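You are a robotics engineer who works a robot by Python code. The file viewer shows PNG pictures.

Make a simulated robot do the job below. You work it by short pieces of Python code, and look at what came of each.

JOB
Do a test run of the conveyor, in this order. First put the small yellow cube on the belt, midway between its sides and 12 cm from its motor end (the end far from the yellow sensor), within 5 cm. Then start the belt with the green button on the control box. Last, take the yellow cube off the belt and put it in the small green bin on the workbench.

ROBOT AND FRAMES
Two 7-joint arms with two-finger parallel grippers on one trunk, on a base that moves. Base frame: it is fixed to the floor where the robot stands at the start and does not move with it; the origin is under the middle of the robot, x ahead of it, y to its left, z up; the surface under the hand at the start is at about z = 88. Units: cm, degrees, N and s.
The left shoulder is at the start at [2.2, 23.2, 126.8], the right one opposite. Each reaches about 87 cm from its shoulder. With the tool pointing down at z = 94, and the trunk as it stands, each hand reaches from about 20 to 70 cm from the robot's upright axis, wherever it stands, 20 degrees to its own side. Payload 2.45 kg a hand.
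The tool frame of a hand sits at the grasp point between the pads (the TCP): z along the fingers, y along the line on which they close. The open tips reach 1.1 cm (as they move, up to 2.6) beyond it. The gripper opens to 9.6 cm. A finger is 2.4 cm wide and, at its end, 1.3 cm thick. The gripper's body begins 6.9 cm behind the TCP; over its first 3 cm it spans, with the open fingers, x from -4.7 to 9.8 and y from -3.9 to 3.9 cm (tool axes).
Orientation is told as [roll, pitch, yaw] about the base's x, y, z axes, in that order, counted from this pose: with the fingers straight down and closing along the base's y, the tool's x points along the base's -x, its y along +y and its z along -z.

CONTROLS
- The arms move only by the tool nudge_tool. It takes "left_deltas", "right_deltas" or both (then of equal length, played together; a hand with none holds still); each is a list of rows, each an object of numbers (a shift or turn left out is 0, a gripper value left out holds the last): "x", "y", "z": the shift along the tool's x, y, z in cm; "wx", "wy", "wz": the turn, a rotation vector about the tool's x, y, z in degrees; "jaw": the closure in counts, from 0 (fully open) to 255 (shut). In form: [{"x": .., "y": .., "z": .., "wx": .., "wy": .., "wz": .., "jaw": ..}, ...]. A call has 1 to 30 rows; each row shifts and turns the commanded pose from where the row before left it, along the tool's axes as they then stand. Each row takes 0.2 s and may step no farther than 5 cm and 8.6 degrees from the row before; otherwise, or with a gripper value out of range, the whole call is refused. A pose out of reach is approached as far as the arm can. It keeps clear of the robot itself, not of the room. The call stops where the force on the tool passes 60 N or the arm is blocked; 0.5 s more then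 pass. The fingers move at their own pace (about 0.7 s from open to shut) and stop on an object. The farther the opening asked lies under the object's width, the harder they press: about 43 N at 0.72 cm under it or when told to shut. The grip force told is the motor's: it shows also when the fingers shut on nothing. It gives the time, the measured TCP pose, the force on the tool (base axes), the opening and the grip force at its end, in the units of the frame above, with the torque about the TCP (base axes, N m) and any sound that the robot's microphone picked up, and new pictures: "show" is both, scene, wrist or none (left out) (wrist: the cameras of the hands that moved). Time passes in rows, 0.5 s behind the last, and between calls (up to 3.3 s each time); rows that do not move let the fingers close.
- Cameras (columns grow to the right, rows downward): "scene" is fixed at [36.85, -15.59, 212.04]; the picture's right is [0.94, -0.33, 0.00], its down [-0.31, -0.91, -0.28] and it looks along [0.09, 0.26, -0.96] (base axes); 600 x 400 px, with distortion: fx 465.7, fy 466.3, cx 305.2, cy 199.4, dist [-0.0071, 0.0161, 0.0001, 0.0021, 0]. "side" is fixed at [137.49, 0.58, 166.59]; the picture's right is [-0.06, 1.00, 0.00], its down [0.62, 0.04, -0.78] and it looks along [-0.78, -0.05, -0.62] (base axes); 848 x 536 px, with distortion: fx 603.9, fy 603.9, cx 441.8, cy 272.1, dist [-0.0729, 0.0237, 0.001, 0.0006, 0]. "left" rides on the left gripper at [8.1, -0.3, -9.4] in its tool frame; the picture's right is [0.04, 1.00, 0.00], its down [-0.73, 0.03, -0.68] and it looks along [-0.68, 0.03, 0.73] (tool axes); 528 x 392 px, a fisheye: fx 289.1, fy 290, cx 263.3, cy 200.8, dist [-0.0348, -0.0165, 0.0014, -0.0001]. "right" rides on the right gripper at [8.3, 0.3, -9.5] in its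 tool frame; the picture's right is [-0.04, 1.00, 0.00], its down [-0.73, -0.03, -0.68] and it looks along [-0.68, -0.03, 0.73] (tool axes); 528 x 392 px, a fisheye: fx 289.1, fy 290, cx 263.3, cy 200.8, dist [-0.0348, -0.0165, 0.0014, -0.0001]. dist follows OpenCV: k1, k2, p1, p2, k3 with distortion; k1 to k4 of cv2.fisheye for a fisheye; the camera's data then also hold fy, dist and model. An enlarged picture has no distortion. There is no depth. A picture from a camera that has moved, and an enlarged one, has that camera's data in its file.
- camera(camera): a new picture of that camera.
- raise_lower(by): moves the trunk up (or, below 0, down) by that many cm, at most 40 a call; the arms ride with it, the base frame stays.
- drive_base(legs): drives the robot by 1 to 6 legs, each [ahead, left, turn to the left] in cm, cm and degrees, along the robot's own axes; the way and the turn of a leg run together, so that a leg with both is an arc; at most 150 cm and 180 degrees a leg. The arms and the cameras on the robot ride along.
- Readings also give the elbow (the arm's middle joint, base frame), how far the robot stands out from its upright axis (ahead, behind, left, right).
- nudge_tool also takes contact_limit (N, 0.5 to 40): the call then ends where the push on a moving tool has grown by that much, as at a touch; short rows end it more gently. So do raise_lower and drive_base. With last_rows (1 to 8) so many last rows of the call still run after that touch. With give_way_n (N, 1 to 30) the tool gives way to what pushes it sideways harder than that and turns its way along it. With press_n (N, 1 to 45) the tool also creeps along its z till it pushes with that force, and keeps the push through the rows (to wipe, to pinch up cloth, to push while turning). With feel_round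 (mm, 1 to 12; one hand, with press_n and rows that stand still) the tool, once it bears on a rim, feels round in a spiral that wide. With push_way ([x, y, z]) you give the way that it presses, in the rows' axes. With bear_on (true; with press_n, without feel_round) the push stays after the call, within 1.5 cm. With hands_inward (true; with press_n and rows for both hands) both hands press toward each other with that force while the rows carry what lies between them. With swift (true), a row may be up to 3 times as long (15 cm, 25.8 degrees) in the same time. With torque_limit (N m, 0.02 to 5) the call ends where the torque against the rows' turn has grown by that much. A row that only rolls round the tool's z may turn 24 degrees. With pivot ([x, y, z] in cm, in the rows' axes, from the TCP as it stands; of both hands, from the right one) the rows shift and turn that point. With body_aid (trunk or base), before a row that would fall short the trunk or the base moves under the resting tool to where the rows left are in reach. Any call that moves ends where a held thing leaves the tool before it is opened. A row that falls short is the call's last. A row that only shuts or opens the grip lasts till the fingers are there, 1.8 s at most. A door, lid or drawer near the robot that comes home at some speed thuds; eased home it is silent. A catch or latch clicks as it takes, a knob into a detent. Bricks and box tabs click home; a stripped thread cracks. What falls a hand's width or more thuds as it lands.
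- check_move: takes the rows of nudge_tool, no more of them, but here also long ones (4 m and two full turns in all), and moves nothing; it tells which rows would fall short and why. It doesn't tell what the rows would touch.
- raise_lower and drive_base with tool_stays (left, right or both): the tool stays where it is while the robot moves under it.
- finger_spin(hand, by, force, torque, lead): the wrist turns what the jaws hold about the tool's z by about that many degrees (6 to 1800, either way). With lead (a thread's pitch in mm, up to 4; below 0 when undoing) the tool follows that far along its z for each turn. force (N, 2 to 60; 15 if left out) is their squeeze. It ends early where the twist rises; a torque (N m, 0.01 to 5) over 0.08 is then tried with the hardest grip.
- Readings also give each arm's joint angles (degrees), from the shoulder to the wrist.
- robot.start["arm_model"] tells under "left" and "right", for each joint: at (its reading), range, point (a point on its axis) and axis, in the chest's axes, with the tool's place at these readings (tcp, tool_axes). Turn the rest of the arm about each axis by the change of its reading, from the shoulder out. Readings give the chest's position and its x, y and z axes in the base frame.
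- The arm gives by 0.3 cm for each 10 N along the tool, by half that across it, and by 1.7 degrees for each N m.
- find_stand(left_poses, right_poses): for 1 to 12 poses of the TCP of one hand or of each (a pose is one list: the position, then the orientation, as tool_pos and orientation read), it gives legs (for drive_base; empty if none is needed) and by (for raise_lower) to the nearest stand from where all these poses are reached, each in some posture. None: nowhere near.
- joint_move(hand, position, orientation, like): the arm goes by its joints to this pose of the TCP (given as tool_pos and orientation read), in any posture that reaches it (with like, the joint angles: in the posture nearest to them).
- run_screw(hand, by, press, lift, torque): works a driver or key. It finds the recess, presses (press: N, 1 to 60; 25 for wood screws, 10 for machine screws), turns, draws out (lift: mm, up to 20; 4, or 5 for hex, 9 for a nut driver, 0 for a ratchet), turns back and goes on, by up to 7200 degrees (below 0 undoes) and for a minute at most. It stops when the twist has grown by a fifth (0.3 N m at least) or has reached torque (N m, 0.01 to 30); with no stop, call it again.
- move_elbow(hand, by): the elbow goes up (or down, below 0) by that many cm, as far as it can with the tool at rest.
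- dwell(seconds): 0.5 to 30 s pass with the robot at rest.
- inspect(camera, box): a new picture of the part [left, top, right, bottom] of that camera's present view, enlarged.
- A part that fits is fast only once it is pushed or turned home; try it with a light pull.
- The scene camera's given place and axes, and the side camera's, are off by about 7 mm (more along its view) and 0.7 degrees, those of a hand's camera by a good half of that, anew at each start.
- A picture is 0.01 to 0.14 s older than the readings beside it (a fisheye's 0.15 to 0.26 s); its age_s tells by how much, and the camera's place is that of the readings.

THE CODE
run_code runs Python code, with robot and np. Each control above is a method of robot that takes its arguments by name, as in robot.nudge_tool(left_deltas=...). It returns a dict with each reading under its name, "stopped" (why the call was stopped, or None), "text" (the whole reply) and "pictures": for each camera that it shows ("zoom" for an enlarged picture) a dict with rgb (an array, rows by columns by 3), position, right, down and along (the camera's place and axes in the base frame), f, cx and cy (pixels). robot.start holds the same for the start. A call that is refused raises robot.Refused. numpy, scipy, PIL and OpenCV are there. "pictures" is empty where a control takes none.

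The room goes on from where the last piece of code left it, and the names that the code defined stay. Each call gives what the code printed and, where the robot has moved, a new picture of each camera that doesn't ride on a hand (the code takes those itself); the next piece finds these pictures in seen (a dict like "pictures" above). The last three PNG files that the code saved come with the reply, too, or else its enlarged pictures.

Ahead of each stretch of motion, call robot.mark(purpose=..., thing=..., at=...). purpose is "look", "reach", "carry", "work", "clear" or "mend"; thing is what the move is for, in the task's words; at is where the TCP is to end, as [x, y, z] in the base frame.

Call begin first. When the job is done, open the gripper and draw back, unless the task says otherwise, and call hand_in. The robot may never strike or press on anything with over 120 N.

Request:
begin()

```text
The code runs in /workdir/runs/start0.
time_s: 0.0
left_tool_pos: [38.86, 28.97, 126.04]
left_orientation: [-0.1, 0.0, 0.0]
left_wrist_force: [-0.5, 0.3, 0.0]
left_ft_torque: [0.01, 0.0, 0.04]
left_finger_gap: 9.59
left_grip_force: 0.1
left_joint angles: [-21.6, 130.1, 39.2, 112.4, 127.7, -85.1, 42.1]
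left_elbow: [13.18, 47.9, 147.85]
right_tool_pos: [43.8, -51.71, 123.96]
right_orientation: [0.0, 0.2, 0.1]
right_wrist_force: [0.9, -0.6, -0.8]
right_ft_torque: [0.0, 0.03, -0.01]
right_finger_gap: 9.6
right_grip_force: 0.1
right_joint angles: [116.8, -7.5, 93.5, 83.9, 64.2, 92.9, 103.8]
right_elbow: [33.25, -21.8, 141.86]
trunk travel left (down, up): [-43.5, 13.2]
robot x, y, heading: [0.08, -0.39, -0.2]
stands out: [48.5, 27.6, 56.5, 58.7]
chest position: [0.67, 0.1, 126.69]
chest axes: [[0.9999, 0.0, -0.0131], [0.0, 1.0, -0.0004], [0.0131, 0.0004, 0.9999]]
at 0 s; pictures: scene, side
```

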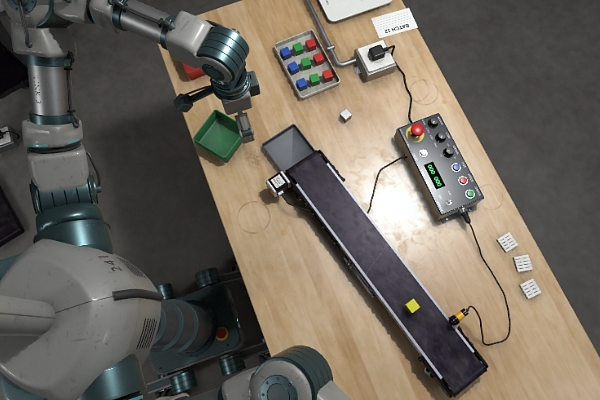

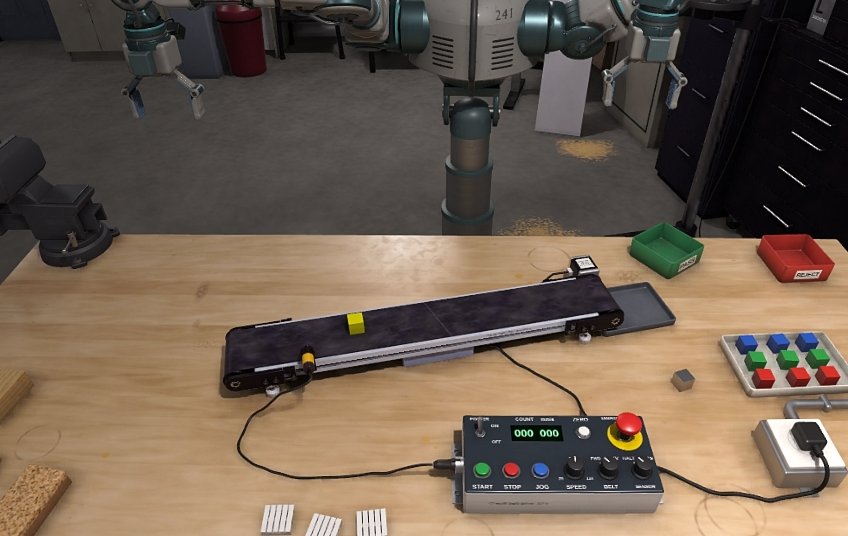

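```python
from PIL import Image
print(robot.start.keys())
for k,v in robot.start['pictures'].items():
    print(k,{a:b for a,b in v.items() if a!='rgb'})
print(robot.start['arm_model'])
z1=robot.inspect(camera='side',box=[440,395,680,525])
z2=robot.inspect(camera='side',box=[210,290,410,410])
z3=robot.inspect(camera='side',box=[520,215,730,355])
print(z1['text'])
print({a:b for a,b in z1['pictures']['zoom'].items() if a!='rgb'}, z1['pictures']['zoom']['rgb'].shape)
```

```text
dict_keys(['stopped', 'text', 'time_s', 'left_tool_pos', 'left_orientation', 'left_wrist_force', 'left_ft_torque', 'left_finger_gap', 'left_grip_force', 'left_joint angles', 'left_elbow', 'right_tool_pos', 'right_orientation', 'right_wrist_force', 'right_ft_torque', 'right_finger_gap', 'right_grip_force', 'right_joint angles', 'right_elbow', 'trunk travel left (down, up)', 'robot x, y, heading', 'stands out', 'chest position', 'chest axes', 'pictures', 'arm_model'])
scene {'position': array([ 36.85, -15.59, 212.04]), 'right': array([ 0.9448, -0.3276,  0.    ]), 'down': array([-0.3147, -0.9075, -0.2783]), 'along': array([ 0.0912,  0.2629, -0.9605]), 'f': 465.7, 'cx': 305.2, 'cy': 199.4, 'fy': 466.3, 'dist': array([-0.0071,  0.0161,  0.0001,  0.0021,  0.    ]), 'model': 'radial', 'age_s': 0.045}
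right {'position': array([ 35.77, -51.38, 133.37]), 'right': array([ 3.920e-02,  9.992e-01, -3.000e-04]), 'down': array([ 0.7342, -0.0286,  0.6783]), 'along': array([ 0.6778, -0.0268, -0.7348]), 'f': 289.1, 'cx': 263.3, 'cy': 200.8, 'fy': 290.0, 'dist': array([-0.0348, -0.0165,  0.0014, -0.0001]), 'model': 'fisheye', 'age_s': 0.227}
left {'position': array([ 31.02,  28.42, 135.5 ]), 'right': array([-0.0396,  0.9992, -0.    ]), 'down': array([0.7333, 0.029 , 0.6792]), 'along': array([ 0.6788,  0.0269, -0.7339]), 'f': 289.1, 'cx': 263.3, 'cy': 200.8, 'fy': 290.0, 'dist': array([-0.0348, -0.0165,  0.0014, -0.0001]), 'model': 'fisheye', 'age_s': 0.173}
side {'position': array([137.49,   0.58, 166.59]), 'right': array([-0.0619,  0.9981,  0.    ]), 'down': array([ 0.6218,  0.0386, -0.7822]), 'along': array([-0.7807, -0.0484, -0.623 ]), 'f': 603.9, 'cx': 441.8, 'cy': 272.1, 'fy': 603.9, 'dist': array([-0.0729,  0.0237,  0.001 ,  0.0006,  0.    ]), 'model': 'radial', 'age_s': 0.031}
{'left': {'at': [-21.59, 130.11, 39.24, 112.36, 127.71, -85.14, 42.12], 'range': [[-66.0, 170.0], [-23.0, 147.0], [-147.0, 147.0], [2.0, 144.0], [-164.0, 164.0], [-115.0, 115.0], [-172.0, 172.0]], 'point': [[1.56, 16.09, 0.13], [1.56, 23.19, 0.13], [3.98, 31.06, 6.31], [12.35, 48.19, 21.24], [21.56, 43.1, 22.38], [37.52, 28.71, 20.81], [37.61, 28.72, 15.31]], 'axis': [[0.0, -1.0, -0.0004], [0.9311, 0.0001, -0.3648], [-0.235, -0.7646, -0.6001], [0.3729, 0.4993, -0.7821], [-0.7407, 0.6678, 0.0731], [-0.6702, -0.7421, -0.0112], [-0.0161, -0.0005, 0.9999]], 'slides': [False, False, False, False, False, False, False], 'tcp': [37.85, 28.72, 0.15], 'tool_axes': [[-0.9999, -0.0005, -0.0161], [-0.0005, 1.0, 0.0005], [0.0161, 0.0005, -0.9999]]}, 'right': {'at': [116.85, -7.55, 93.48, 83.86, 64.23, 92.86, 103.82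], 'range': [[-66.0, 170.0], [-23.0, 147.0], [-147.0, 147.0], [2.0, 144.0], [-164.0, 164.0], [-115.0, 115.0], [-172.0, 172.0]], 'point': [[1.56, -16.19, 0.12], [1.56, -23.29, 0.11], [10.65, -21.94, 4.76], [32.3, -21.8, 15.6], [37.33, -30.91, 17.51], [42.46, -51.8, 18.66], [42.54, -51.8, 13.16]], 'axis': [[0.0, -1.0, -0.0004], [0.4548, 0.0003, -0.8906], [0.8829, 0.1312, 0.4509], [0.4468, 0.0604, -0.8926], [0.2379, -0.9698, 0.0534], [0.9709, 0.239, 0.0152], [0.0156, 0.0003, -0.9999]], 'slides': [False, False, False, False, False, False, False], 'tcp': [42.78, -51.8, -2.0], 'tool_axes': [[-0.9999, 0.0, -0.0156], [0.0, 1.0, 0.0003], [0.0156, 0.0003, -0.9999]]}}
3.46 times; it has an f, cx and cy of its own
{'position': array([137.49,   0.58, 166.59]), 'right': array([-0.0619,  0.9981,  0.    ]), 'down': array([ 0.6218,  0.0386, -0.7822]), 'along': array([-0.7807, -0.0484, -0.623 ]), 'f': 2089.9, 'cx': 6.3, 'cy': -390.2, 'age_s': 0.031} (540, 848, 3)
at 0 s; pictures: 002_zoom.png, 003_zoom.png, 004_zoom.png
```

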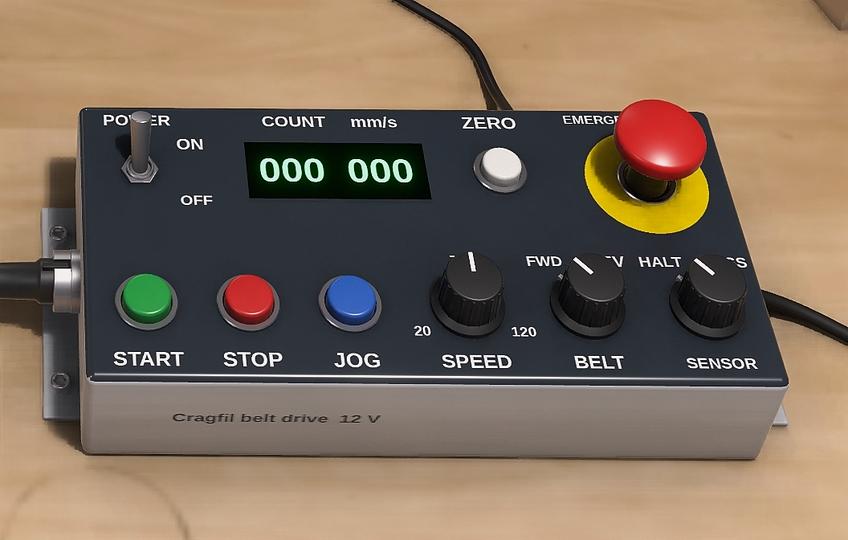

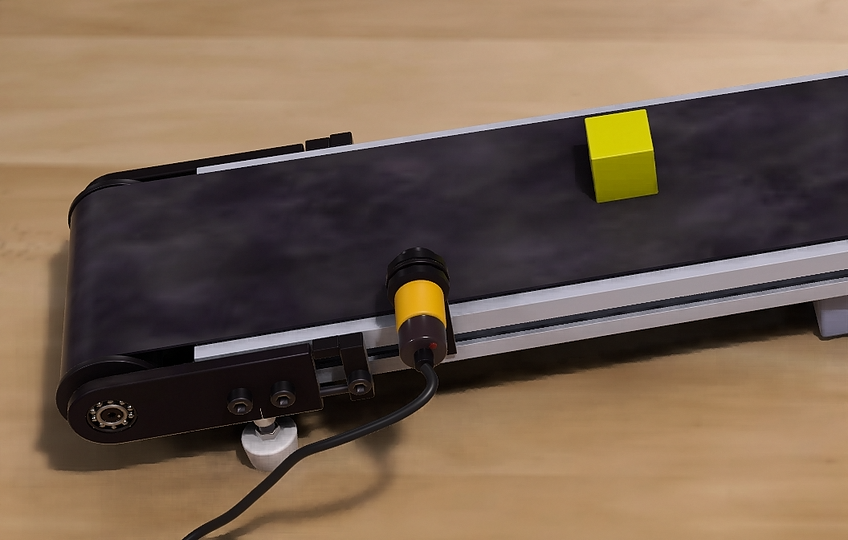

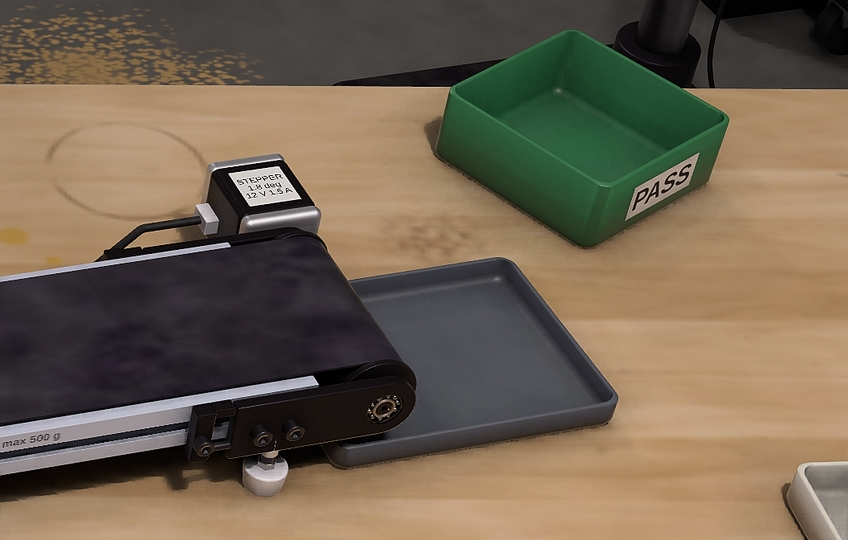

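```python
s1=robot.inspect(camera='scene',box=[380,105,500,225])
s2=robot.inspect(camera='scene',box=[370,280,520,400])
s3=robot.inspect(camera='scene',box=[185,95,365,235])
for s in (s1,s2,s3): print({a:b for a,b in s['pictures']['zoom'].items() if a in('f','cx','cy')}, s['pictures']['zoom']['rgb'].shape)
```

```text
{'f': 1538.9, 'cx': -144.9, 'cy': 311.3} (396, 600, 3)
{'f': 1535.8, 'cx': -160.1, 'cy': -265.2} (396, 600, 3)
{'f': 1315.9, 'cx': 385.8, 'cy': 295.0} (396, 600, 3)
at 0 s; pictures: 005_zoom.png, 006_zoom.png, 007_zoom.png
```

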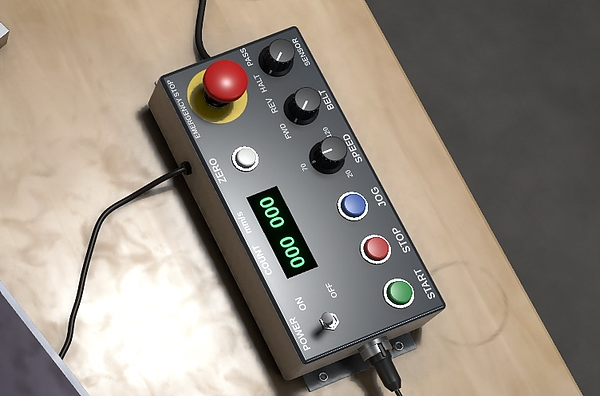

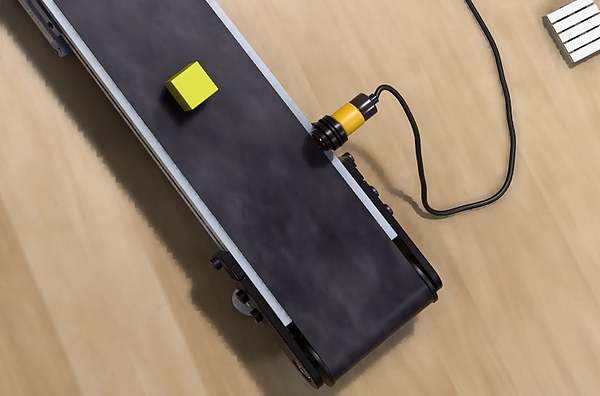

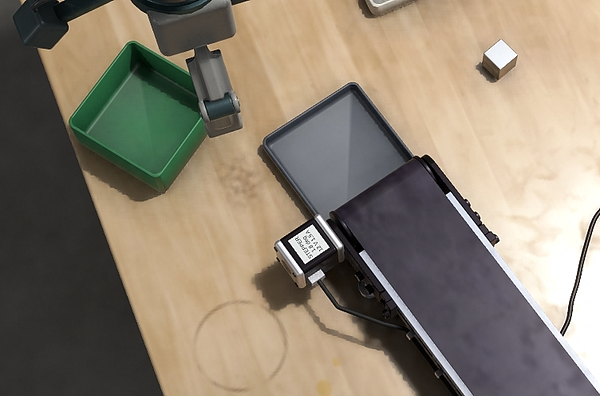

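```python
import cv2
from scipy.spatial.transform import Rotation as Rot
def ray(p,uv):
    uv=np.array(uv,float)
    f=p['f'];fy=p.get('fy',f)
    K=np.array([[f,0,p['cx']],[0,fy,p['cy']],[0,0,1.]])
    if p.get('model')=='fisheye':
        xy=cv2.fisheye.undistortPoints(uv.reshape(1,1,2),K,np.array(p['dist'],float)).ravel()
    elif 'dist' in p:
        xy=cv2.undistortPoints(uv.reshape(1,1,2),K,np.array(p['dist'],float)).ravel()
    else: xy=np.array([(uv[0]-p['cx'])/f,(uv[1]-p['cy'])/fy])
    d=p['right']*xy[0]+p['down']*xy[1]+p['along']
    return np.array(p['position'],float),d/np.linalg.norm(d)
def proj(p,X):
    d=np.array(X,float)-p['position']
    c=np.array([d@p['right'],d@p['down'],d@p['along']])
    f=p['f'];fy=p.get('fy',f)
    K=np.array([[f,0,p['cx']],[0,fy,p['cy']],[0,0,1.]])
    if p.get('model')=='fisheye':
        return cv2.fisheye.projectPoints(c.reshape(1,1,3),np.zeros(3),np.zeros(3),K,np.array(p['dist'],float))[0].ravel()
    return cv2.projectPoints(c.reshape(1,1,3),np.zeros(3),np.zeros(3),K,np.array(p.get('dist',np.zeros(5)),float))[0].ravel()
def onz(p,uv,z):
    o,d=ray(p,uv);return o+d*(z-o[2])/d[2]
def tri(*obs):
    A=np.zeros((3,3));b=np.zeros(3);R=[ray(p,uv) for p,uv in obs]
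    for o,d in R:
        M=np.eye(3)-np.outer(d,d);A+=M;b+=M@o
    X=np.linalg.solve(A,b)
    return X.round(2),[round(float(np.linalg.norm(np.cross(X-o,d))),2) for o,d in R]
Z=lambda r:r['pictures']['zoom']
print('green',tri((Z(z1),(146,293)),(Z(s1),(400,292))))
print('red',tri((Z(z1),(247,294)),(Z(s1),(377,247.5))))
print('blue',tri((Z(z1),(350,295)),(Z(s1),(354,205))))
print('white',tri((Z(z1),(500,162)),(Z(s1),(245.5,157.5))))
print('estop',tri((Z(z1),(660,133)),(Z(s1),(226,79))))
print('toggle',tri((Z(z1),(141,116)),(Z(s1),(325,317))))
print('cube top',tri((Z(z2),(619,133)),(Z(s2),(195,84))))
for a,b in [((585,117),(191,107)),((646,109),(171,80)),((653,150),(197,61)),((591,159),(218,88))]:
    print(' corner',tri((Z(z2),a),(Z(s2),b)))
print('rail ends')
print(tri((Z(z2),(197,171)),(Z(s2),(289,323))))
print(tri((Z(z2),(194,349)),(Z(s2),(394,237))))
print(tri((Z(z3),(229,245)),(Z(s3),(362,252))))
print(tri((Z(z3),(316,379)),(Z(s3),(448,194))))
print('bin')
for a,b in [((571,30),(70,122)),((729,118),(131,41)),((603,186),(217,95)),((450,90),(160,180))]:
    print(' corner',tri((Z(z3),a),(Z(s3),b)))
Image.fromarray(robot.start['pictures']['left']['rgb']).save('l.png')
Image.fromarray(robot.start['pictures']['right']['rgb']).save('r.png')
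z4=robot.inspect(camera='side',box=[370,280,570,390])
Image.fromarray(Z(z4)['rgb']).save('z4.png')
```

```text
green (array([89.67,  3.49, 94.45]), [0.37, 0.37])
red (array([89.48,  7.47, 94.47]), [0.4, 0.4])
blue (array([89.24, 11.47, 94.41]), [0.35, 0.35])
white (array([82.52, 18.14, 94.43]), [0.36, 0.36])
estop (array([82.67, 24.19, 97.06]), [0.37, 0.37])
toggle (array([82.48,  3.19, 96.21]), [0.43, 0.43])
cube top (array([ 63.68, -18.19,  97.08]), [0.45, 0.45])
 corner (array([ 62.79, -19.67,  97.06]), [0.52, 0.52])
 corner (array([ 62.14, -17.35,  97.04]), [0.45, 0.45])
 corner (array([ 64.48, -16.7 ,  96.98]), [0.44, 0.44])
 corner (array([ 65.18, -19.03,  97.02]), [0.48, 0.48])
rail ends
(array([ 64.21, -35.91,  94.39]), [0.44, 0.44])
(array([ 73.83, -33.04,  94.37]), [0.45, 0.45])
(array([47.28, 20.87, 94.43]), [0.42, 0.42])
(array([56.9 , 23.78, 94.31]), [0.35, 0.35])
bin
 corner (array([24.74, 43.1 , 93.25]), [0.5, 0.5])
 corner (array([32.76, 49.74, 93.08]), [0.4, 0.4])
 corner (array([39.15, 41.48, 92.88]), [0.36, 0.36])
 corner (array([31.34, 34.75, 93.21]), [0.22, 0.22])
at 0 s; pictures: l.png, r.png, z4.png
```

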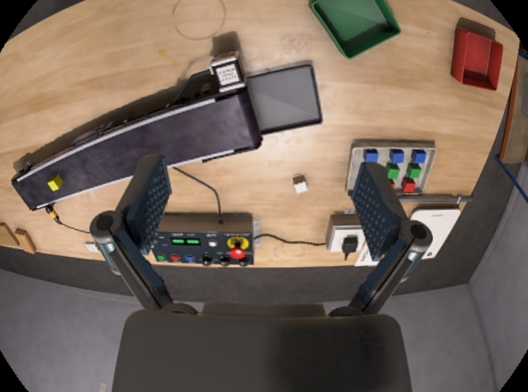

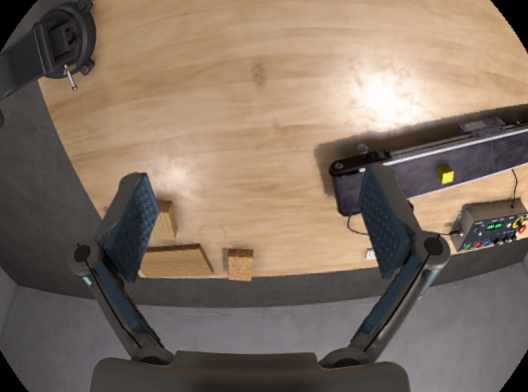

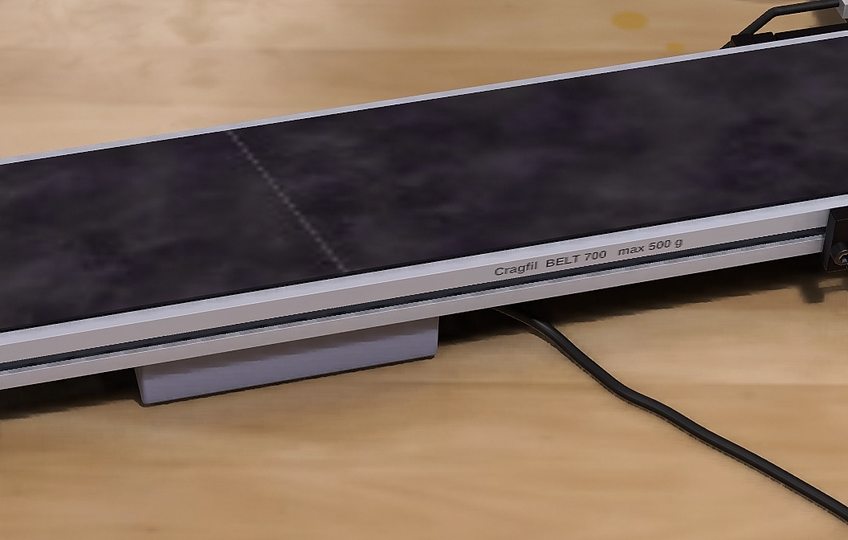

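```python
P=robot.start['pictures']
print('edge side',[onz(P['side'],uv,88).round(1) for uv in [(130,235),(430,235),(620,237)]])
print('edge scene',[onz(P['scene'],uv,88).round(1) for uv in [(200,160),(235,255),(268,345)]])
print('sensor tip',tri((Z(z2),(418,262)),(Z(s2),(318,139))))
print('bearing',onz(Z(z3),(385,408),92.4),onz(Z(z2),(111,414),92.4))
print('belt end', onz(Z(s3),(333,212),93),onz(Z(s3),(415,157),93),onz(Z(s2),(334,381),92.5),onz(Z(s2),(435,302),92.5))
cube=[63.7,-18.2,96,0,0,16]; place=[54,15.9,96,0,0,16]; btn=[89.7,3.5,96.5,0,0,0]; halt=[66,-24.5,96,0,0,16]; binp=[32,42.3,92,0,0,40]
def fs(**k):
    try:
        r=robot.find_stand(**k); return r['text']
    except robot.Refused as e: return 'refused '+str(e)
for nm,ps in [('cube+place',[cube,place]),('btn',[btn]),('c+p+b',[cube,place,btn]),('halt+bin',[halt,binp]),('all',[cube,place,btn,halt,binp])]:
    print(nm,'L',fs(left_poses=ps));print(nm,'R',fs(right_poses=ps))
for pit in (-20,-30,-45):
    b=btn[:3]+[0,pit,0]
    print(pit,'L',fs(left_poses=[b]));print(pit,'R',fs(right_poses=[b]))
```

```text
edge side [array([ 29.7, -78.4,  88. ]), array([25.7, -9. , 88. ]), array([23.7, 34. , 88. ])]
edge scene [array([24.1, 39.2, 88. ]), array([25.7,  9.9, 88. ]), array([ 27. , -14.9,  88. ])]
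sensor tip (array([ 70.78, -24.77,  96.52]), [0.48, 0.48])
bearing [56.73624197 26.98000758 92.4       ] [ 75.57847621 -36.59403498  92.4       ]
belt end [46.08336639 26.4847823  93.        ] [55.40530636 29.24917282 93.        ] [ 65.99739093 -40.47580007  92.5       ] [ 75.19514947 -37.98484554  92.5       ]
cube+place L legs: [[0.0, 0.0, -60.0]]
by: 0.0
cube+place R legs: [[0.0, 7.5, 0.0], [0.0, 0.0, 15.0]]
by: -20.0
btn L legs: [[7.5, -7.5, 0.0], [0.0, 0.0, -90.0]]
by: -10.0
btn R legs: [[7.5, -7.5, 0.0], [0.0, 0.0, 90.0]]
by: -10.0
c+p+b L legs: [[7.5, -7.5, 0.0], [0.0, 0.0, -90.0]]
by: 0.0
c+p+b R legs: [[7.5, -7.5, 0.0], [0.0, 0.0, 90.0]]
by: 0.0
halt+bin L legs: [[0.0, -7.5, 0.0], [0.0, 0.0, -60.0]]
by: 0.0
halt+bin R legs: [[0.0, 0.0, 90.0]]
by: 0.0
all L legs: [[7.5, -7.5, 0.0], [0.0, 0.0, -90.0]]
by: -10.0
all R legs: [[7.5, -7.5, 0.0], [0.0, 0.0, 90.0]]
by: 0.0
-20 L legs: [[7.5, -7.5, 0.0], [0.0, 0.0, -90.0]]
by: -10.0
-20 R legs: [[7.5, -7.5, 0.0], [0.0, 0.0, 90.0]]
by: -10.0
-30 L legs: [[7.5, -7.5, 0.0], [0.0, 0.0, -90.0]]
by: 0.0
-30 R legs: [[7.5, -7.5, 0.0], [0.0, 0.0, 90.0]]
by: 0.0
-45 L legs: [[0.0, 0.0, -60.0]]
by: -20.0
-45 R legs: [[0.0, 0.0, 90.0]]
by: -10.0
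at 0 s; pictures: scene, side
```

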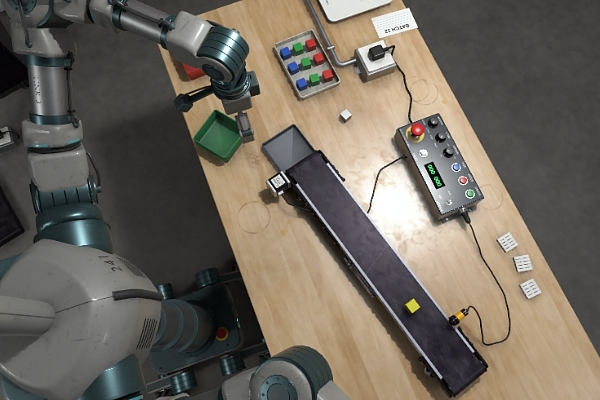

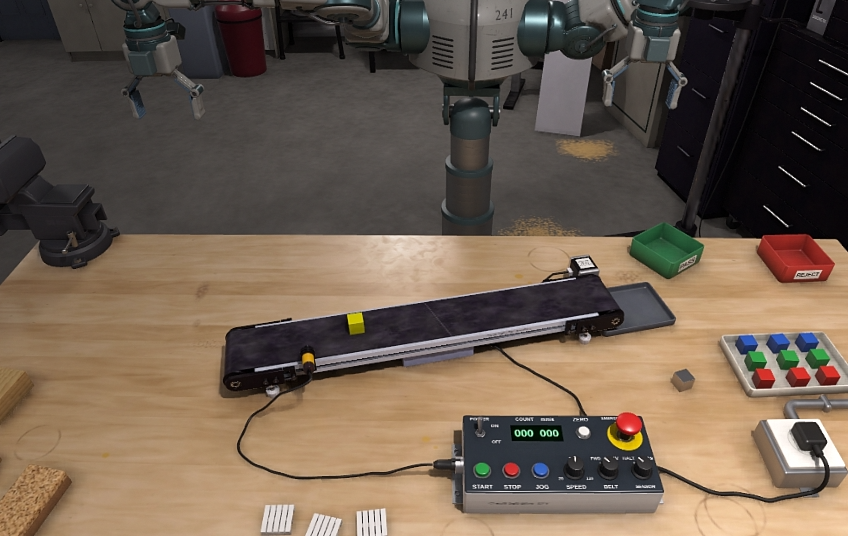

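```python
b1=robot.inspect(camera='scene',box=[120,240,300,400])
b2=robot.inspect(camera='side',box=[380,0,848,290])
for x in (68,72,76,80,84):
    print(x,'both',fs(left_poses=[[x,23,96,0,0,0]],right_poses=[[x,-23,96,0,0,0]]).replace('\n',' '))
for x in (93,97,101,105):
    print(x,'R',fs(right_poses=[[x,3.5,97,0,0,0],binp]).replace('\n',' '))
print(onz(P['side'],(690,222),10),onz(P['side'],(690,222),20))
```

```text
68 both legs: None by: None
72 both legs: None by: None
76 both legs: None by: None
80 both legs: None by: None
84 both legs: None by: None
93 R legs: [[7.5, -7.5, 0.0], [0.0, 0.0, 90.0]] by: -10.0
97 R legs: None by: None
101 R legs: None by: None
105 R legs: None by: None
[-103.86074259  102.72494925   10.        ] [-88.44783356  96.20186673  20.        ]
at 0 s; pictures: scene, side, 026_zoom.png, 027_zoom.png
```

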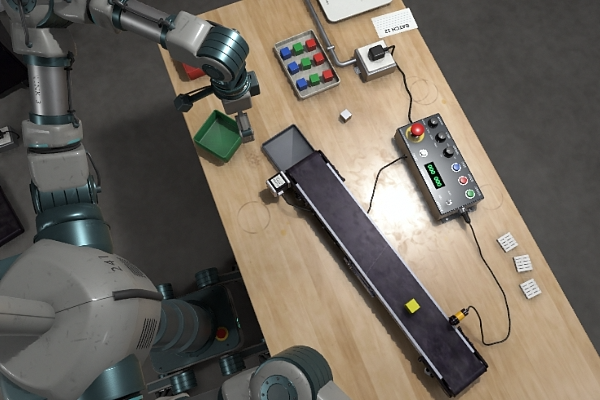

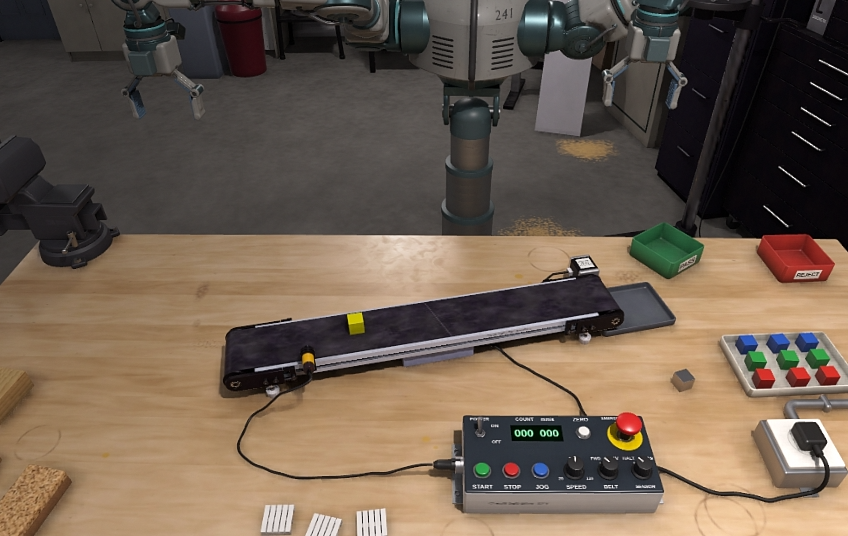

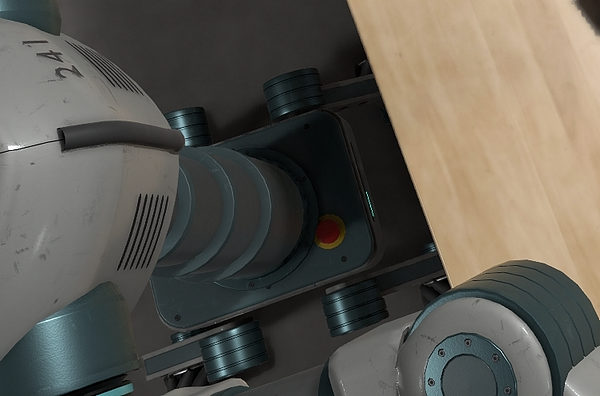

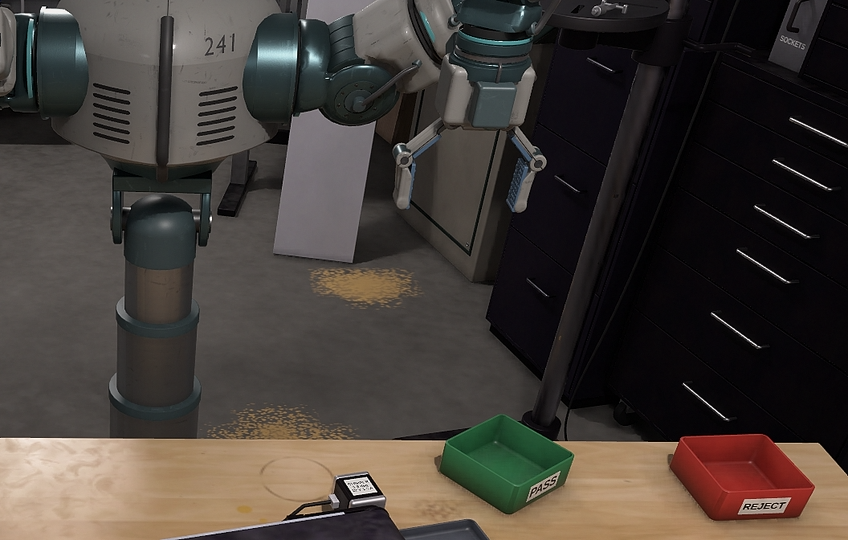

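```python
import time
for x in (55,60,63,66):
    print(x,'both',fs(left_poses=[[x,23,96,0,0,0]],right_poses=[[x,-23,96,0,0,0]]).replace('\n',' '))
def Rz(a): return Rot.from_euler('z',a,degrees=True).as_matrix()
def probe(x,y,h):
    L=[];R=[]
    for p in ([62,23,106],[35,72,106]):
        q=Rz(h)@np.array(p,float)+[x,y,0];L.append(list(q)+[0,0,h])
        q=Rz(h)@(np.array(p,float)*[1,-1,1])+[x,y,0];R.append(list(q)+[0,0,h])
    return fs(left_poses=L,right_poses=R).replace('\n',' ')
t=time.time()
for st in [(0,0,0),(0,0,15),(0,0,30),(0,0,45),(0,0,60),(0,0,-30),(0,0,-45),(0,0,-60),(7.5,0,0),(7.5,-7.5,0)]:
    print(st,probe(*st),round(time.time()-t,1))
```

```text
55 both legs: [] by: -10.0
60 both legs: [] by: -20.0
63 both legs: [] by: -30.0
66 both legs: [] by: -30.0
(0, 0, 0) legs: [] by: 0.0 0.2
(0, 0, 15) legs: [[0.0, 0.0, 15.0]] by: 0.0 0.4
(0, 0, 30) legs: None by: None 0.5
(0, 0, 45) legs: None by: None 0.7
(0, 0, 60) legs: [[0.0, 15.0, 0.0], [0.0, 0.0, 90.0]] by: 0.0 0.9
(0, 0, -30) legs: None by: None 1.1
(0, 0, -45) legs: [[0.0, -15.0, 0.0], [0.0, 0.0, -60.0]] by: 0.0 1.3
(0, 0, -60) legs: [[0.0, -7.5, 0.0], [0.0, 0.0, -60.0]] by: 0.0 1.5
(7.5, 0, 0) legs: None by: None 1.7
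(7.5, -7.5, 0) legs: None by: None 1.9
at 0 s; pictures: scene, side
```

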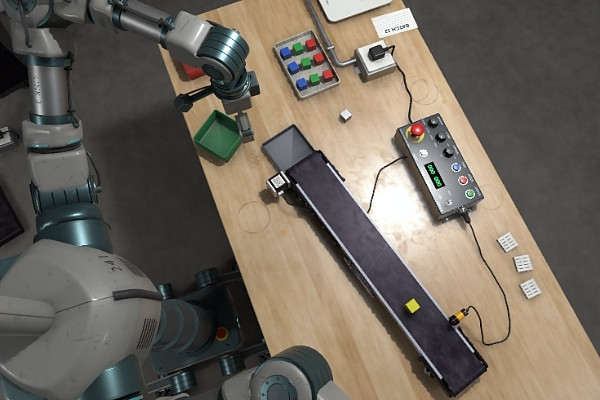

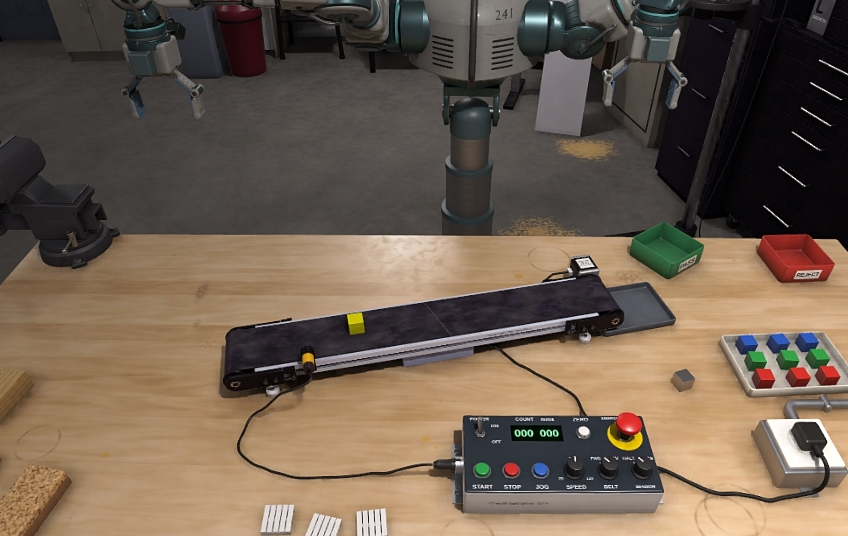

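```python
for st in [(-7.5,-7.5,30),(-7.5,-7.5,45),(-7.5,-7.5,60),(0,-7.5,15),(0,-7.5,75),(7.5,-7.5,90),(7.5,0,90),(7.5,-15,90),(15,-7.5,90)]:
    print(st,probe(*st))
R0=np.diag([-1.,1,-1])
def Rof(o): return Rot.from_euler('xyz',o,degrees=True).as_matrix()@R0
def row(p0,Ra,p1,Rb,jaw=None):
    d=Ra.T@(np.array(p1,float)-p0);w=Rot.from_matrix(Ra.T@Rb).as_rotvec(degrees=True)
    r=dict(x=d[0],y=d[1],z=d[2],wx=w[0],wy=w[1],wz=w[2]);r={k:round(float(v),4) for k,v in r.items()}
    if jaw is not None:r['jaw']=int(round(jaw))
    return r
st=(6.5,-7.5,90)
def tonow(ps):
    q=Rz(-st[2])@(np.array(ps[:3],float)-[st[0],st[1],0]);return q,Rz(-st[2])@Rof(ps[3:])
path=[[62,-18.5,124,0,0,40],[63.7,-18.2,104,0,0,16],[63.7,-18.2,97,0,0,16],[63,-15,102,0,0,16],[54,15.9,102,0,0,16],[54,15.9,97,0,0,16],[54,15.9,106,0,0,16],[89.7,3.5,104,0,0,3],[89.7,3.5,96.3,0,0,3],[89.7,3.5,104,0,0,3],[66,-25,105,0,0,16],[66,-25,97,0,0,16],[66,-25,105,0,0,16],[32,42.3,104,0,0,85],[32,42.3,91.5,0,0,85],[32,42.3,108,0,0,85]]
p=np.array(robot.start['right_tool_pos']);Ra=Rof(robot.start['right_orientation']);rows=[]
for ps in path:
    q,Rb=tonow(ps);rows.append(row(p,Ra,q,Rb));p,Ra=q,Rb
print(robot.check_move(right_deltas=rows)['text'])
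def leg(a,b):
    th=np.radians(b[2]-a[2]);d=(Rz(-a[2])@np.array([b[0]-a[0],b[1]-a[1],0]))[:2]
    V=np.array([[np.sin(th),-(1-np.cos(th))],[1-np.cos(th),np.sin(th)]])/th
    v=np.linalg.solve(V,d);return [round(float(v[0]),2),round(float(v[1]),2),round(float(b[2]-a[2]),2)]
def sim(a,l):
    for t in np.linspace(.1,1,7):
        th=np.radians(l[2]*t);V=np.array([[np.sin(th),-(1-np.cos(th))],[1-np.cos(th),np.sin(th)]])/th
        q=Rz(a[2])[:2,:2]@V@np.array(l[:2])*t+a[:2];h=a[2]+l[2]*t;ph=np.radians(h-3)
        print('  ',q.round(1),round(h),'extent',round(q@[.9986,.053]+27.6*abs(np.cos(ph))+22*abs(np.sin(ph)),1))
W=[(0.08,-0.39,-0.2),(-5,-7.5,40),(-2.5,-7.5,65),(6.5,-7.5,90)]
for a,b in zip(W,W[1:]):
    l=leg(a,b);print(l);sim(a,l)
```

```text
(-7.5, -7.5, 30) legs: [[0.0, 0.0, 15.0]] by: 0.0
(-7.5, -7.5, 45) legs: [[0.0, 0.0, 15.0]] by: 0.0
(-7.5, -7.5, 60) legs: [[-7.5, 0.0, 0.0], [0.0, 0.0, 60.0]] by: 0.0
(0, -7.5, 15) legs: [[0.0, -7.5, 0.0], [0.0, 0.0, 15.0]] by: 0.0
(0, -7.5, 75) legs: [[0.0, 7.5, 0.0], [0.0, 0.0, 90.0]] by: 0.0
(7.5, -7.5, 90) legs: [[0.0, 15.0, 0.0], [0.0, 0.0, 90.0]] by: 0.0
(7.5, 0, 90) legs: [[0.0, 22.5, 0.0], [0.0, 0.0, 90.0]] by: 0.0
(7.5, -15, 90) legs: [[0.0, 7.5, 0.0], [0.0, 0.0, 90.0]] by: 0.0
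(15, -7.5, 90) legs: None by: None
right hand would fall short: row 14, 15, 16 (row 14: joint 4 at its end (1 is at the shoulder); short by 53.1 cm and 48.0 degrees; another posture of the arm reaches the last pose; with body_aid the robot looks for a place from which the rows are in reach)
[-7.35, -5.06, 40.2]
   [-0.6 -0.9] 4 extent 27.2
   [-1.6 -1.8] 10 extent 28.3
   [-2.5 -2.8] 16 extent 29.1
   [-3.3 -3.9] 22 extent 29.7
   [-4. -5.] 28 extent 30.0
   [-4.6 -6.2] 34 extent 30.1
   [-5.  -7.5] 40 extent 29.9
[1.53, -2.0, 25.0]
   [-4.8 -7.5] 42 extent 30.1
   [-4.4 -7.6] 46 extent 30.4
   [-4.  -7.6] 50 extent 30.5
   [-3.6 -7.6] 54 extent 30.5
   [-3.2 -7.6] 58 extent 30.3
   [-2.9 -7.6] 61 extent 30.0
   [-2.5 -7.5] 65 extent 29.5
[1.96, -8.86, 25.0]
   [-1.6 -7.7] 68 extent 29.7
   [-0.3 -7.9] 71 extent 30.0
   [ 1.1 -8. ] 75 extent 30.1
   [ 2.5 -8. ] 79 extent 30.1
   [ 3.8 -7.9] 82 extent 30.0
   [ 5.2 -7.8] 86 extent 29.8
   [ 6.5 -7.5] 90 extent 29.5
at 0 s; pictures: scene, side
```

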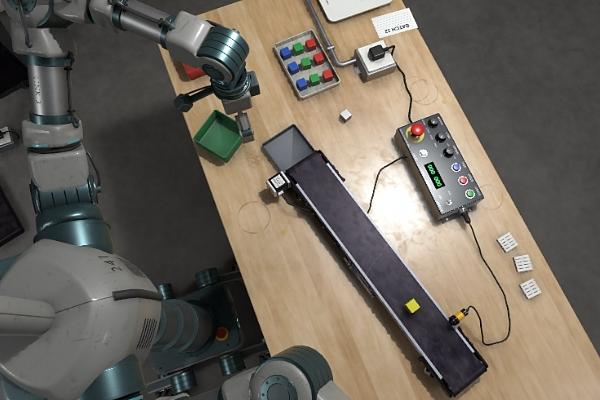

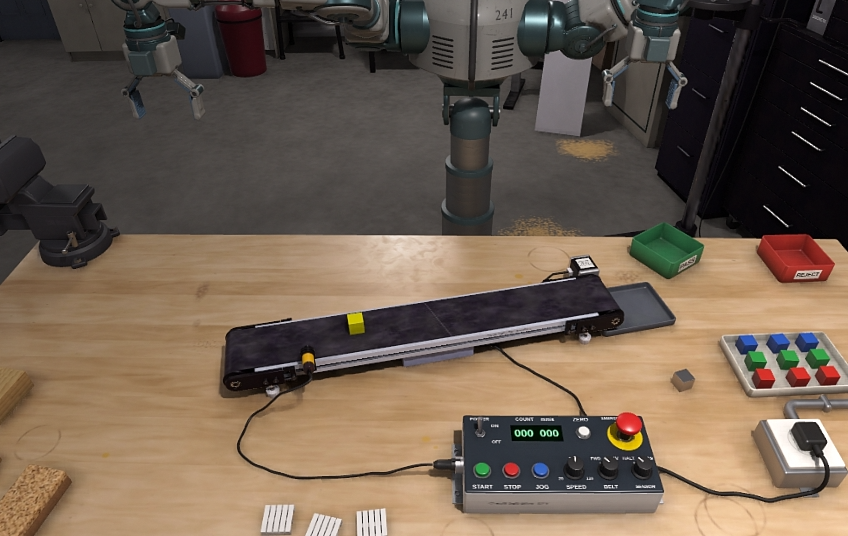

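```python
path2=path[:13]+[[64,0,105,0,0,35],[52,27,105,0,0,60]]+path[13:]
p=np.array(robot.start['right_tool_pos']);Ra=Rof(robot.start['right_orientation']);rows=[]
for ps in path2:
    q,Rb=tonow(ps);rows.append(row(p,Ra,q,Rb));p,Ra=q,Rb
txt=robot.check_move(right_deltas=rows)['text'];print(txt)
if 'would fall short' not in txt:
    robot.mark(purpose='reach',thing='small yellow cube',at=[61.5,-18.5,124])
    r=robot.drive_base(legs=[leg(W[0],W[1])]);print(r['text'])
```

```text
right hand would fall short: row 16, 17, 18 (row 16: the arm would meet the robot's body; short by 5.6 cm and 5.0 degrees; another posture of the arm reaches the last pose; with body_aid the robot looks for a place from which the rows are in reach)
at 0 s; pictures: scene, side
```

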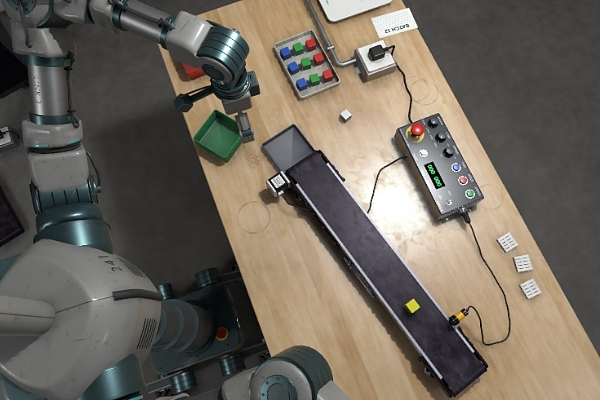

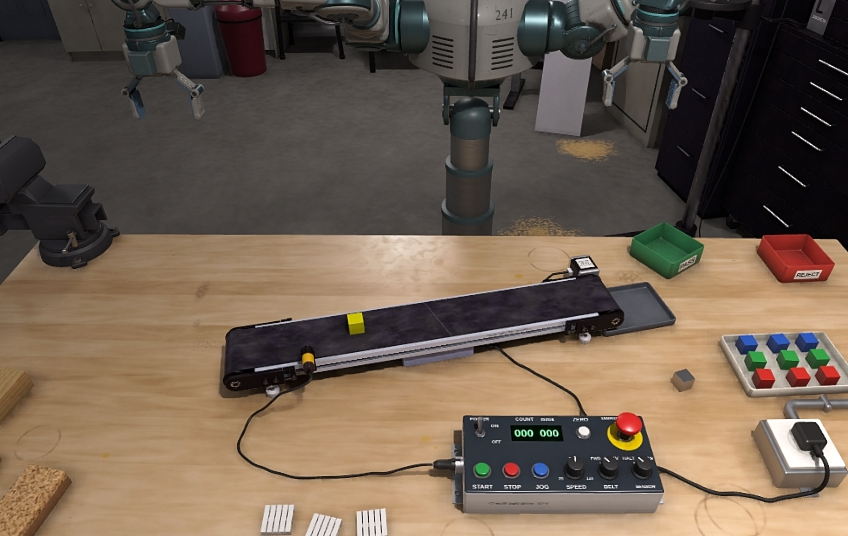

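```python
def chk(stand,path):
    global st
    st=stand
    p=np.array(robot.start['right_tool_pos']);Ra=Rof(robot.start['right_orientation']);rows=[]
    for ps in path:
        q,Rb=tonow(ps);rows.append(row(p,Ra,q,Rb));p,Ra=q,Rb
    try: return robot.check_move(right_deltas=rows)['text'][:150]
    except robot.Refused as e: return 'REF '+str(e)
for stand in [(6.5,-7.5,90),(6.5,-12,90),(6.5,-15,90),(5,-10,90),(6.5,-10,93),(6.5,-13,93),(6,-12,95)]:
    for yw in (40,85):
        pp=path[:13]+[[64,0,105,0,0,25],[52,27,105,0,0,(25+yw)/2]]+[q[:5]+[yw] for q in path[13:]]
        print(stand,yw,chk(stand,pp))
```

```text
(6.5, -7.5, 90) 40 right hand would fall short: row 16, 17, 18 (row 16: the arm would meet the robot's body; short by 9.3 cm and 2.0 degrees; another posture of the arm 
(6.5, -7.5, 90) 85 right hand would fall short: row 16, 17, 18 (row 16: the arm would meet the robot's body; short by 5.6 cm and 7.0 degrees; another posture of the arm 
(6.5, -12, 90) 40 right hand would fall short: row 16, 17, 18 (row 16: joint 2, 7 at its end (1 is at the shoulder); short by 10.7 cm and 3.0 degrees; another posture o
(6.5, -12, 90) 85 right hand would fall short: row 18 (row 18: the arm would meet the robot's body; short by 2.0 cm and 0.0 degrees; another posture of the arm reaches 
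(6.5, -15, 90) 40 right hand would fall short: row 16, 17, 18 (row 16: joint 2, 7 at its end (1 is at the shoulder); short by 12.8 cm and 3.0 degrees; another posture o
(6.5, -15, 90) 85 every row is in reach
(5, -10, 90) 40 right hand would fall short: row 16, 17, 18 (row 16: joint 2, 7 at its end (1 is at the shoulder); short by 8.0 cm and 2.0 degrees; another posture of
(5, -10, 90) 85 right hand would fall short: row 18 (row 18: the arm would meet the robot's body; short by 2.6 cm and 0.0 degrees; another posture of the arm reaches 
(6.5, -10, 93) 40 right hand would fall short: row 16, 17, 18 (row 16: the arm would meet the robot's body; short by 7.9 cm and 2.0 degrees; another posture of the arm 
(6.5, -10, 93) 85 every row is in reach
(6.5, -13, 93) 40 right hand would fall short: row 16, 17, 18 (row 16: joint 2, 7 at its end (1 is at the shoulder); short by 9.6 cm and 2.0 degrees; another posture of
(6.5, -13, 93) 85 every row is in reach
(6, -12, 95) 40 right hand would fall short: row 16, 17, 18 (row 16: joint 2, 7 at its end (1 is at the shoulder); short by 7.0 cm and 2.0 degrees; another posture of
(6, -12, 95) 85 every row is in reach
at 0 s; pictures: scene, side
```

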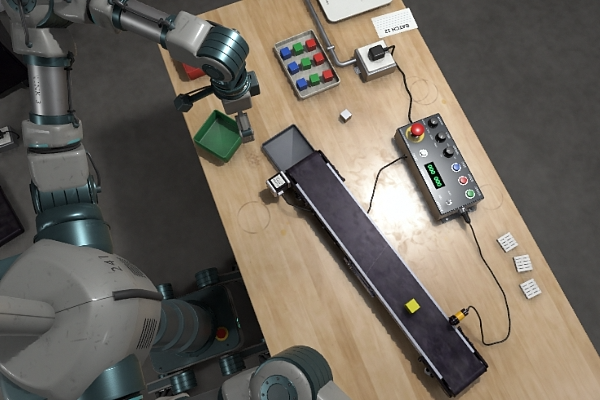

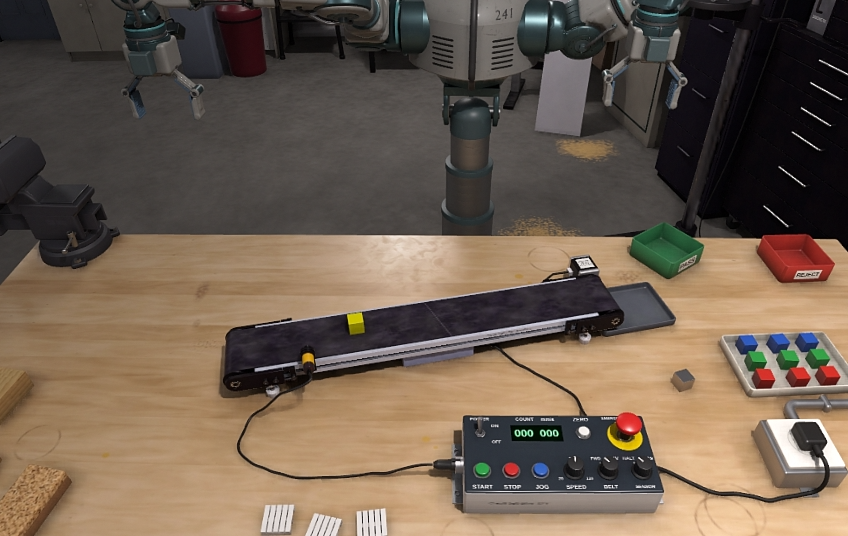

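```python
W=[(0.08,-0.39,-0.2),(-5,-8,40),(-2.5,-10,65),(6.5,-12,94)]
robot.mark(purpose='reach',thing='small yellow cube',at=[61.5,-19,124])
r=robot.drive_base(legs=[leg(W[0],W[1])]);print(r['text'])
c1=robot.camera(camera='right')['pictures']['right'];Image.fromarray(c1['rgb']).save('r.png')
```

```text
time_s: 2.1
left_tool_pos: [5.81, 39.5, 126.06]
left_orientation: [0.0, 0.0, 40.6]
left_wrist_force: [0.0, 0.1, 0.1]
left_ft_torque: [-0.02, -0.04, 0.01]
left_finger_gap: 9.59
left_grip_force: 0.1
left_joint angles: [-21.7, 130.1, 39.2, 112.2, 127.7, -85.1, 42.0]
left_elbow: [-26.26, 37.54, 147.81]
right_tool_pos: [61.81, -18.46, 123.9]
right_orientation: [0.0, 0.3, 40.5]
right_wrist_force: [0.5, 0.2, 0.3]
right_ft_torque: [0.02, -0.01, -0.01]
right_finger_gap: 9.6
right_grip_force: 0.1
right_joint angles: [116.7, -7.5, 93.5, 83.7, 64.2, 92.9, 104.0]
right_elbow: [34.27, -2.68, 141.56]
trunk travel left (down, up): [-43.5, 13.2]
robot x, y, heading: [-5.23, -7.52, 40.4]
stands out: [48.5, 30.4, 56.5, 58.7]
chest position: [-4.68, -7.32, 126.71]
chest axes: [[0.7608, 0.6488, -0.0123], [-0.6489, 0.7609, 0.0], [0.0094, 0.008, 0.9999]]
at 2 s; pictures: scene, side, r.png
```

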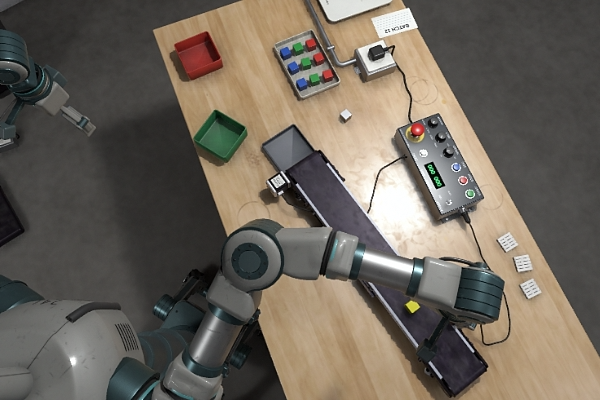

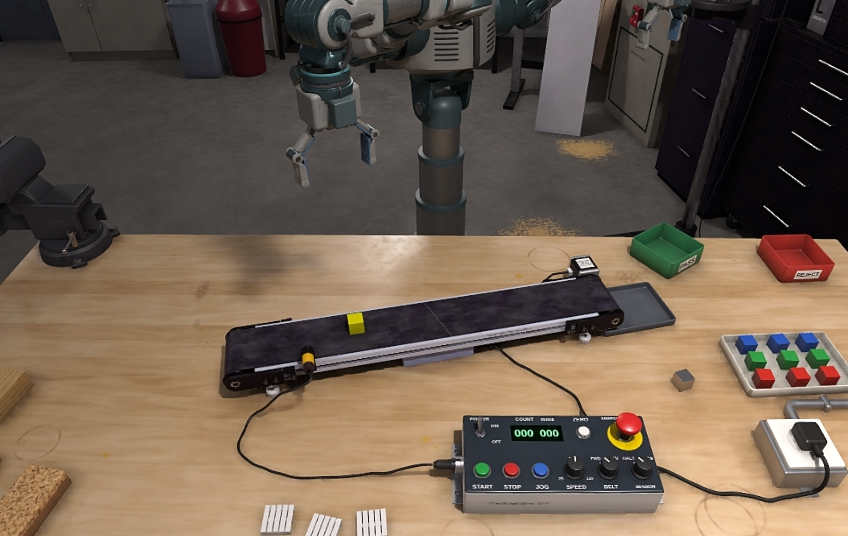

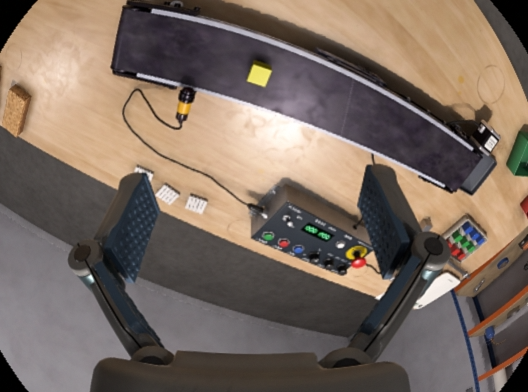

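```python
sb=Z(robot.inspect(camera='scene',box=[170,100,275,170]))
h1=Z(robot.inspect(camera='right',box=[215,40,305,108]))
h1b=Z(robot.inspect(camera='right',box=[245,200,355,282]))
cur=tuple(r['robot x, y, heading'])
robot.mark(purpose='reach',thing='small yellow cube',at=list(r['right_tool_pos']))
r=robot.drive_base(legs=[leg(cur,W[2]),leg(W[2],W[3])],tool_stays='right');print(r['text'])
```

```text
time_s: 10.5
left_tool_pos: [-24.64, 24.9, 126.15]
left_orientation: [0.0, 0.1, 93.6]
left_wrist_force: [0.0, -0.7, 0.3]
left_ft_torque: [0.03, 0.0, 0.0]
left_finger_gap: 9.59
left_grip_force: 0.0
left_joint angles: [-22.0, 130.4, 39.3, 111.9, 127.8, -85.1, 41.8]
left_elbow: [-42.45, -2.05, 147.68]
right_tool_pos: [61.68, -18.54, 123.86]
right_orientation: [-0.2, 0.0, 40.7]
right_wrist_force: [0.8, -0.3, -0.5]
right_ft_torque: [0.03, -0.01, -0.03]
right_finger_gap: 9.6
right_grip_force: 0.0
right_joint angles: [141.8, 29.3, 49.5, 120.7, 48.4, 75.7, 72.2]
right_elbow: [47.14, 9.03, 150.43]
trunk travel left (down, up): [-43.5, 13.2]
robot x, y, heading: [6.43, -12.01, 93.8]
stands out: [44.3, 29.6, 56.3, 59.4]
chest position: [6.51, -11.79, 126.7]
chest axes: [[-0.0627, 0.998, -0.0114], [-0.998, -0.0627, 0.0007], [-0.0001, 0.0114, 0.9999]]
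at 10 s; pictures: scene, side, 084_zoom.png, 085_zoom.png, 086_zoom.png
```

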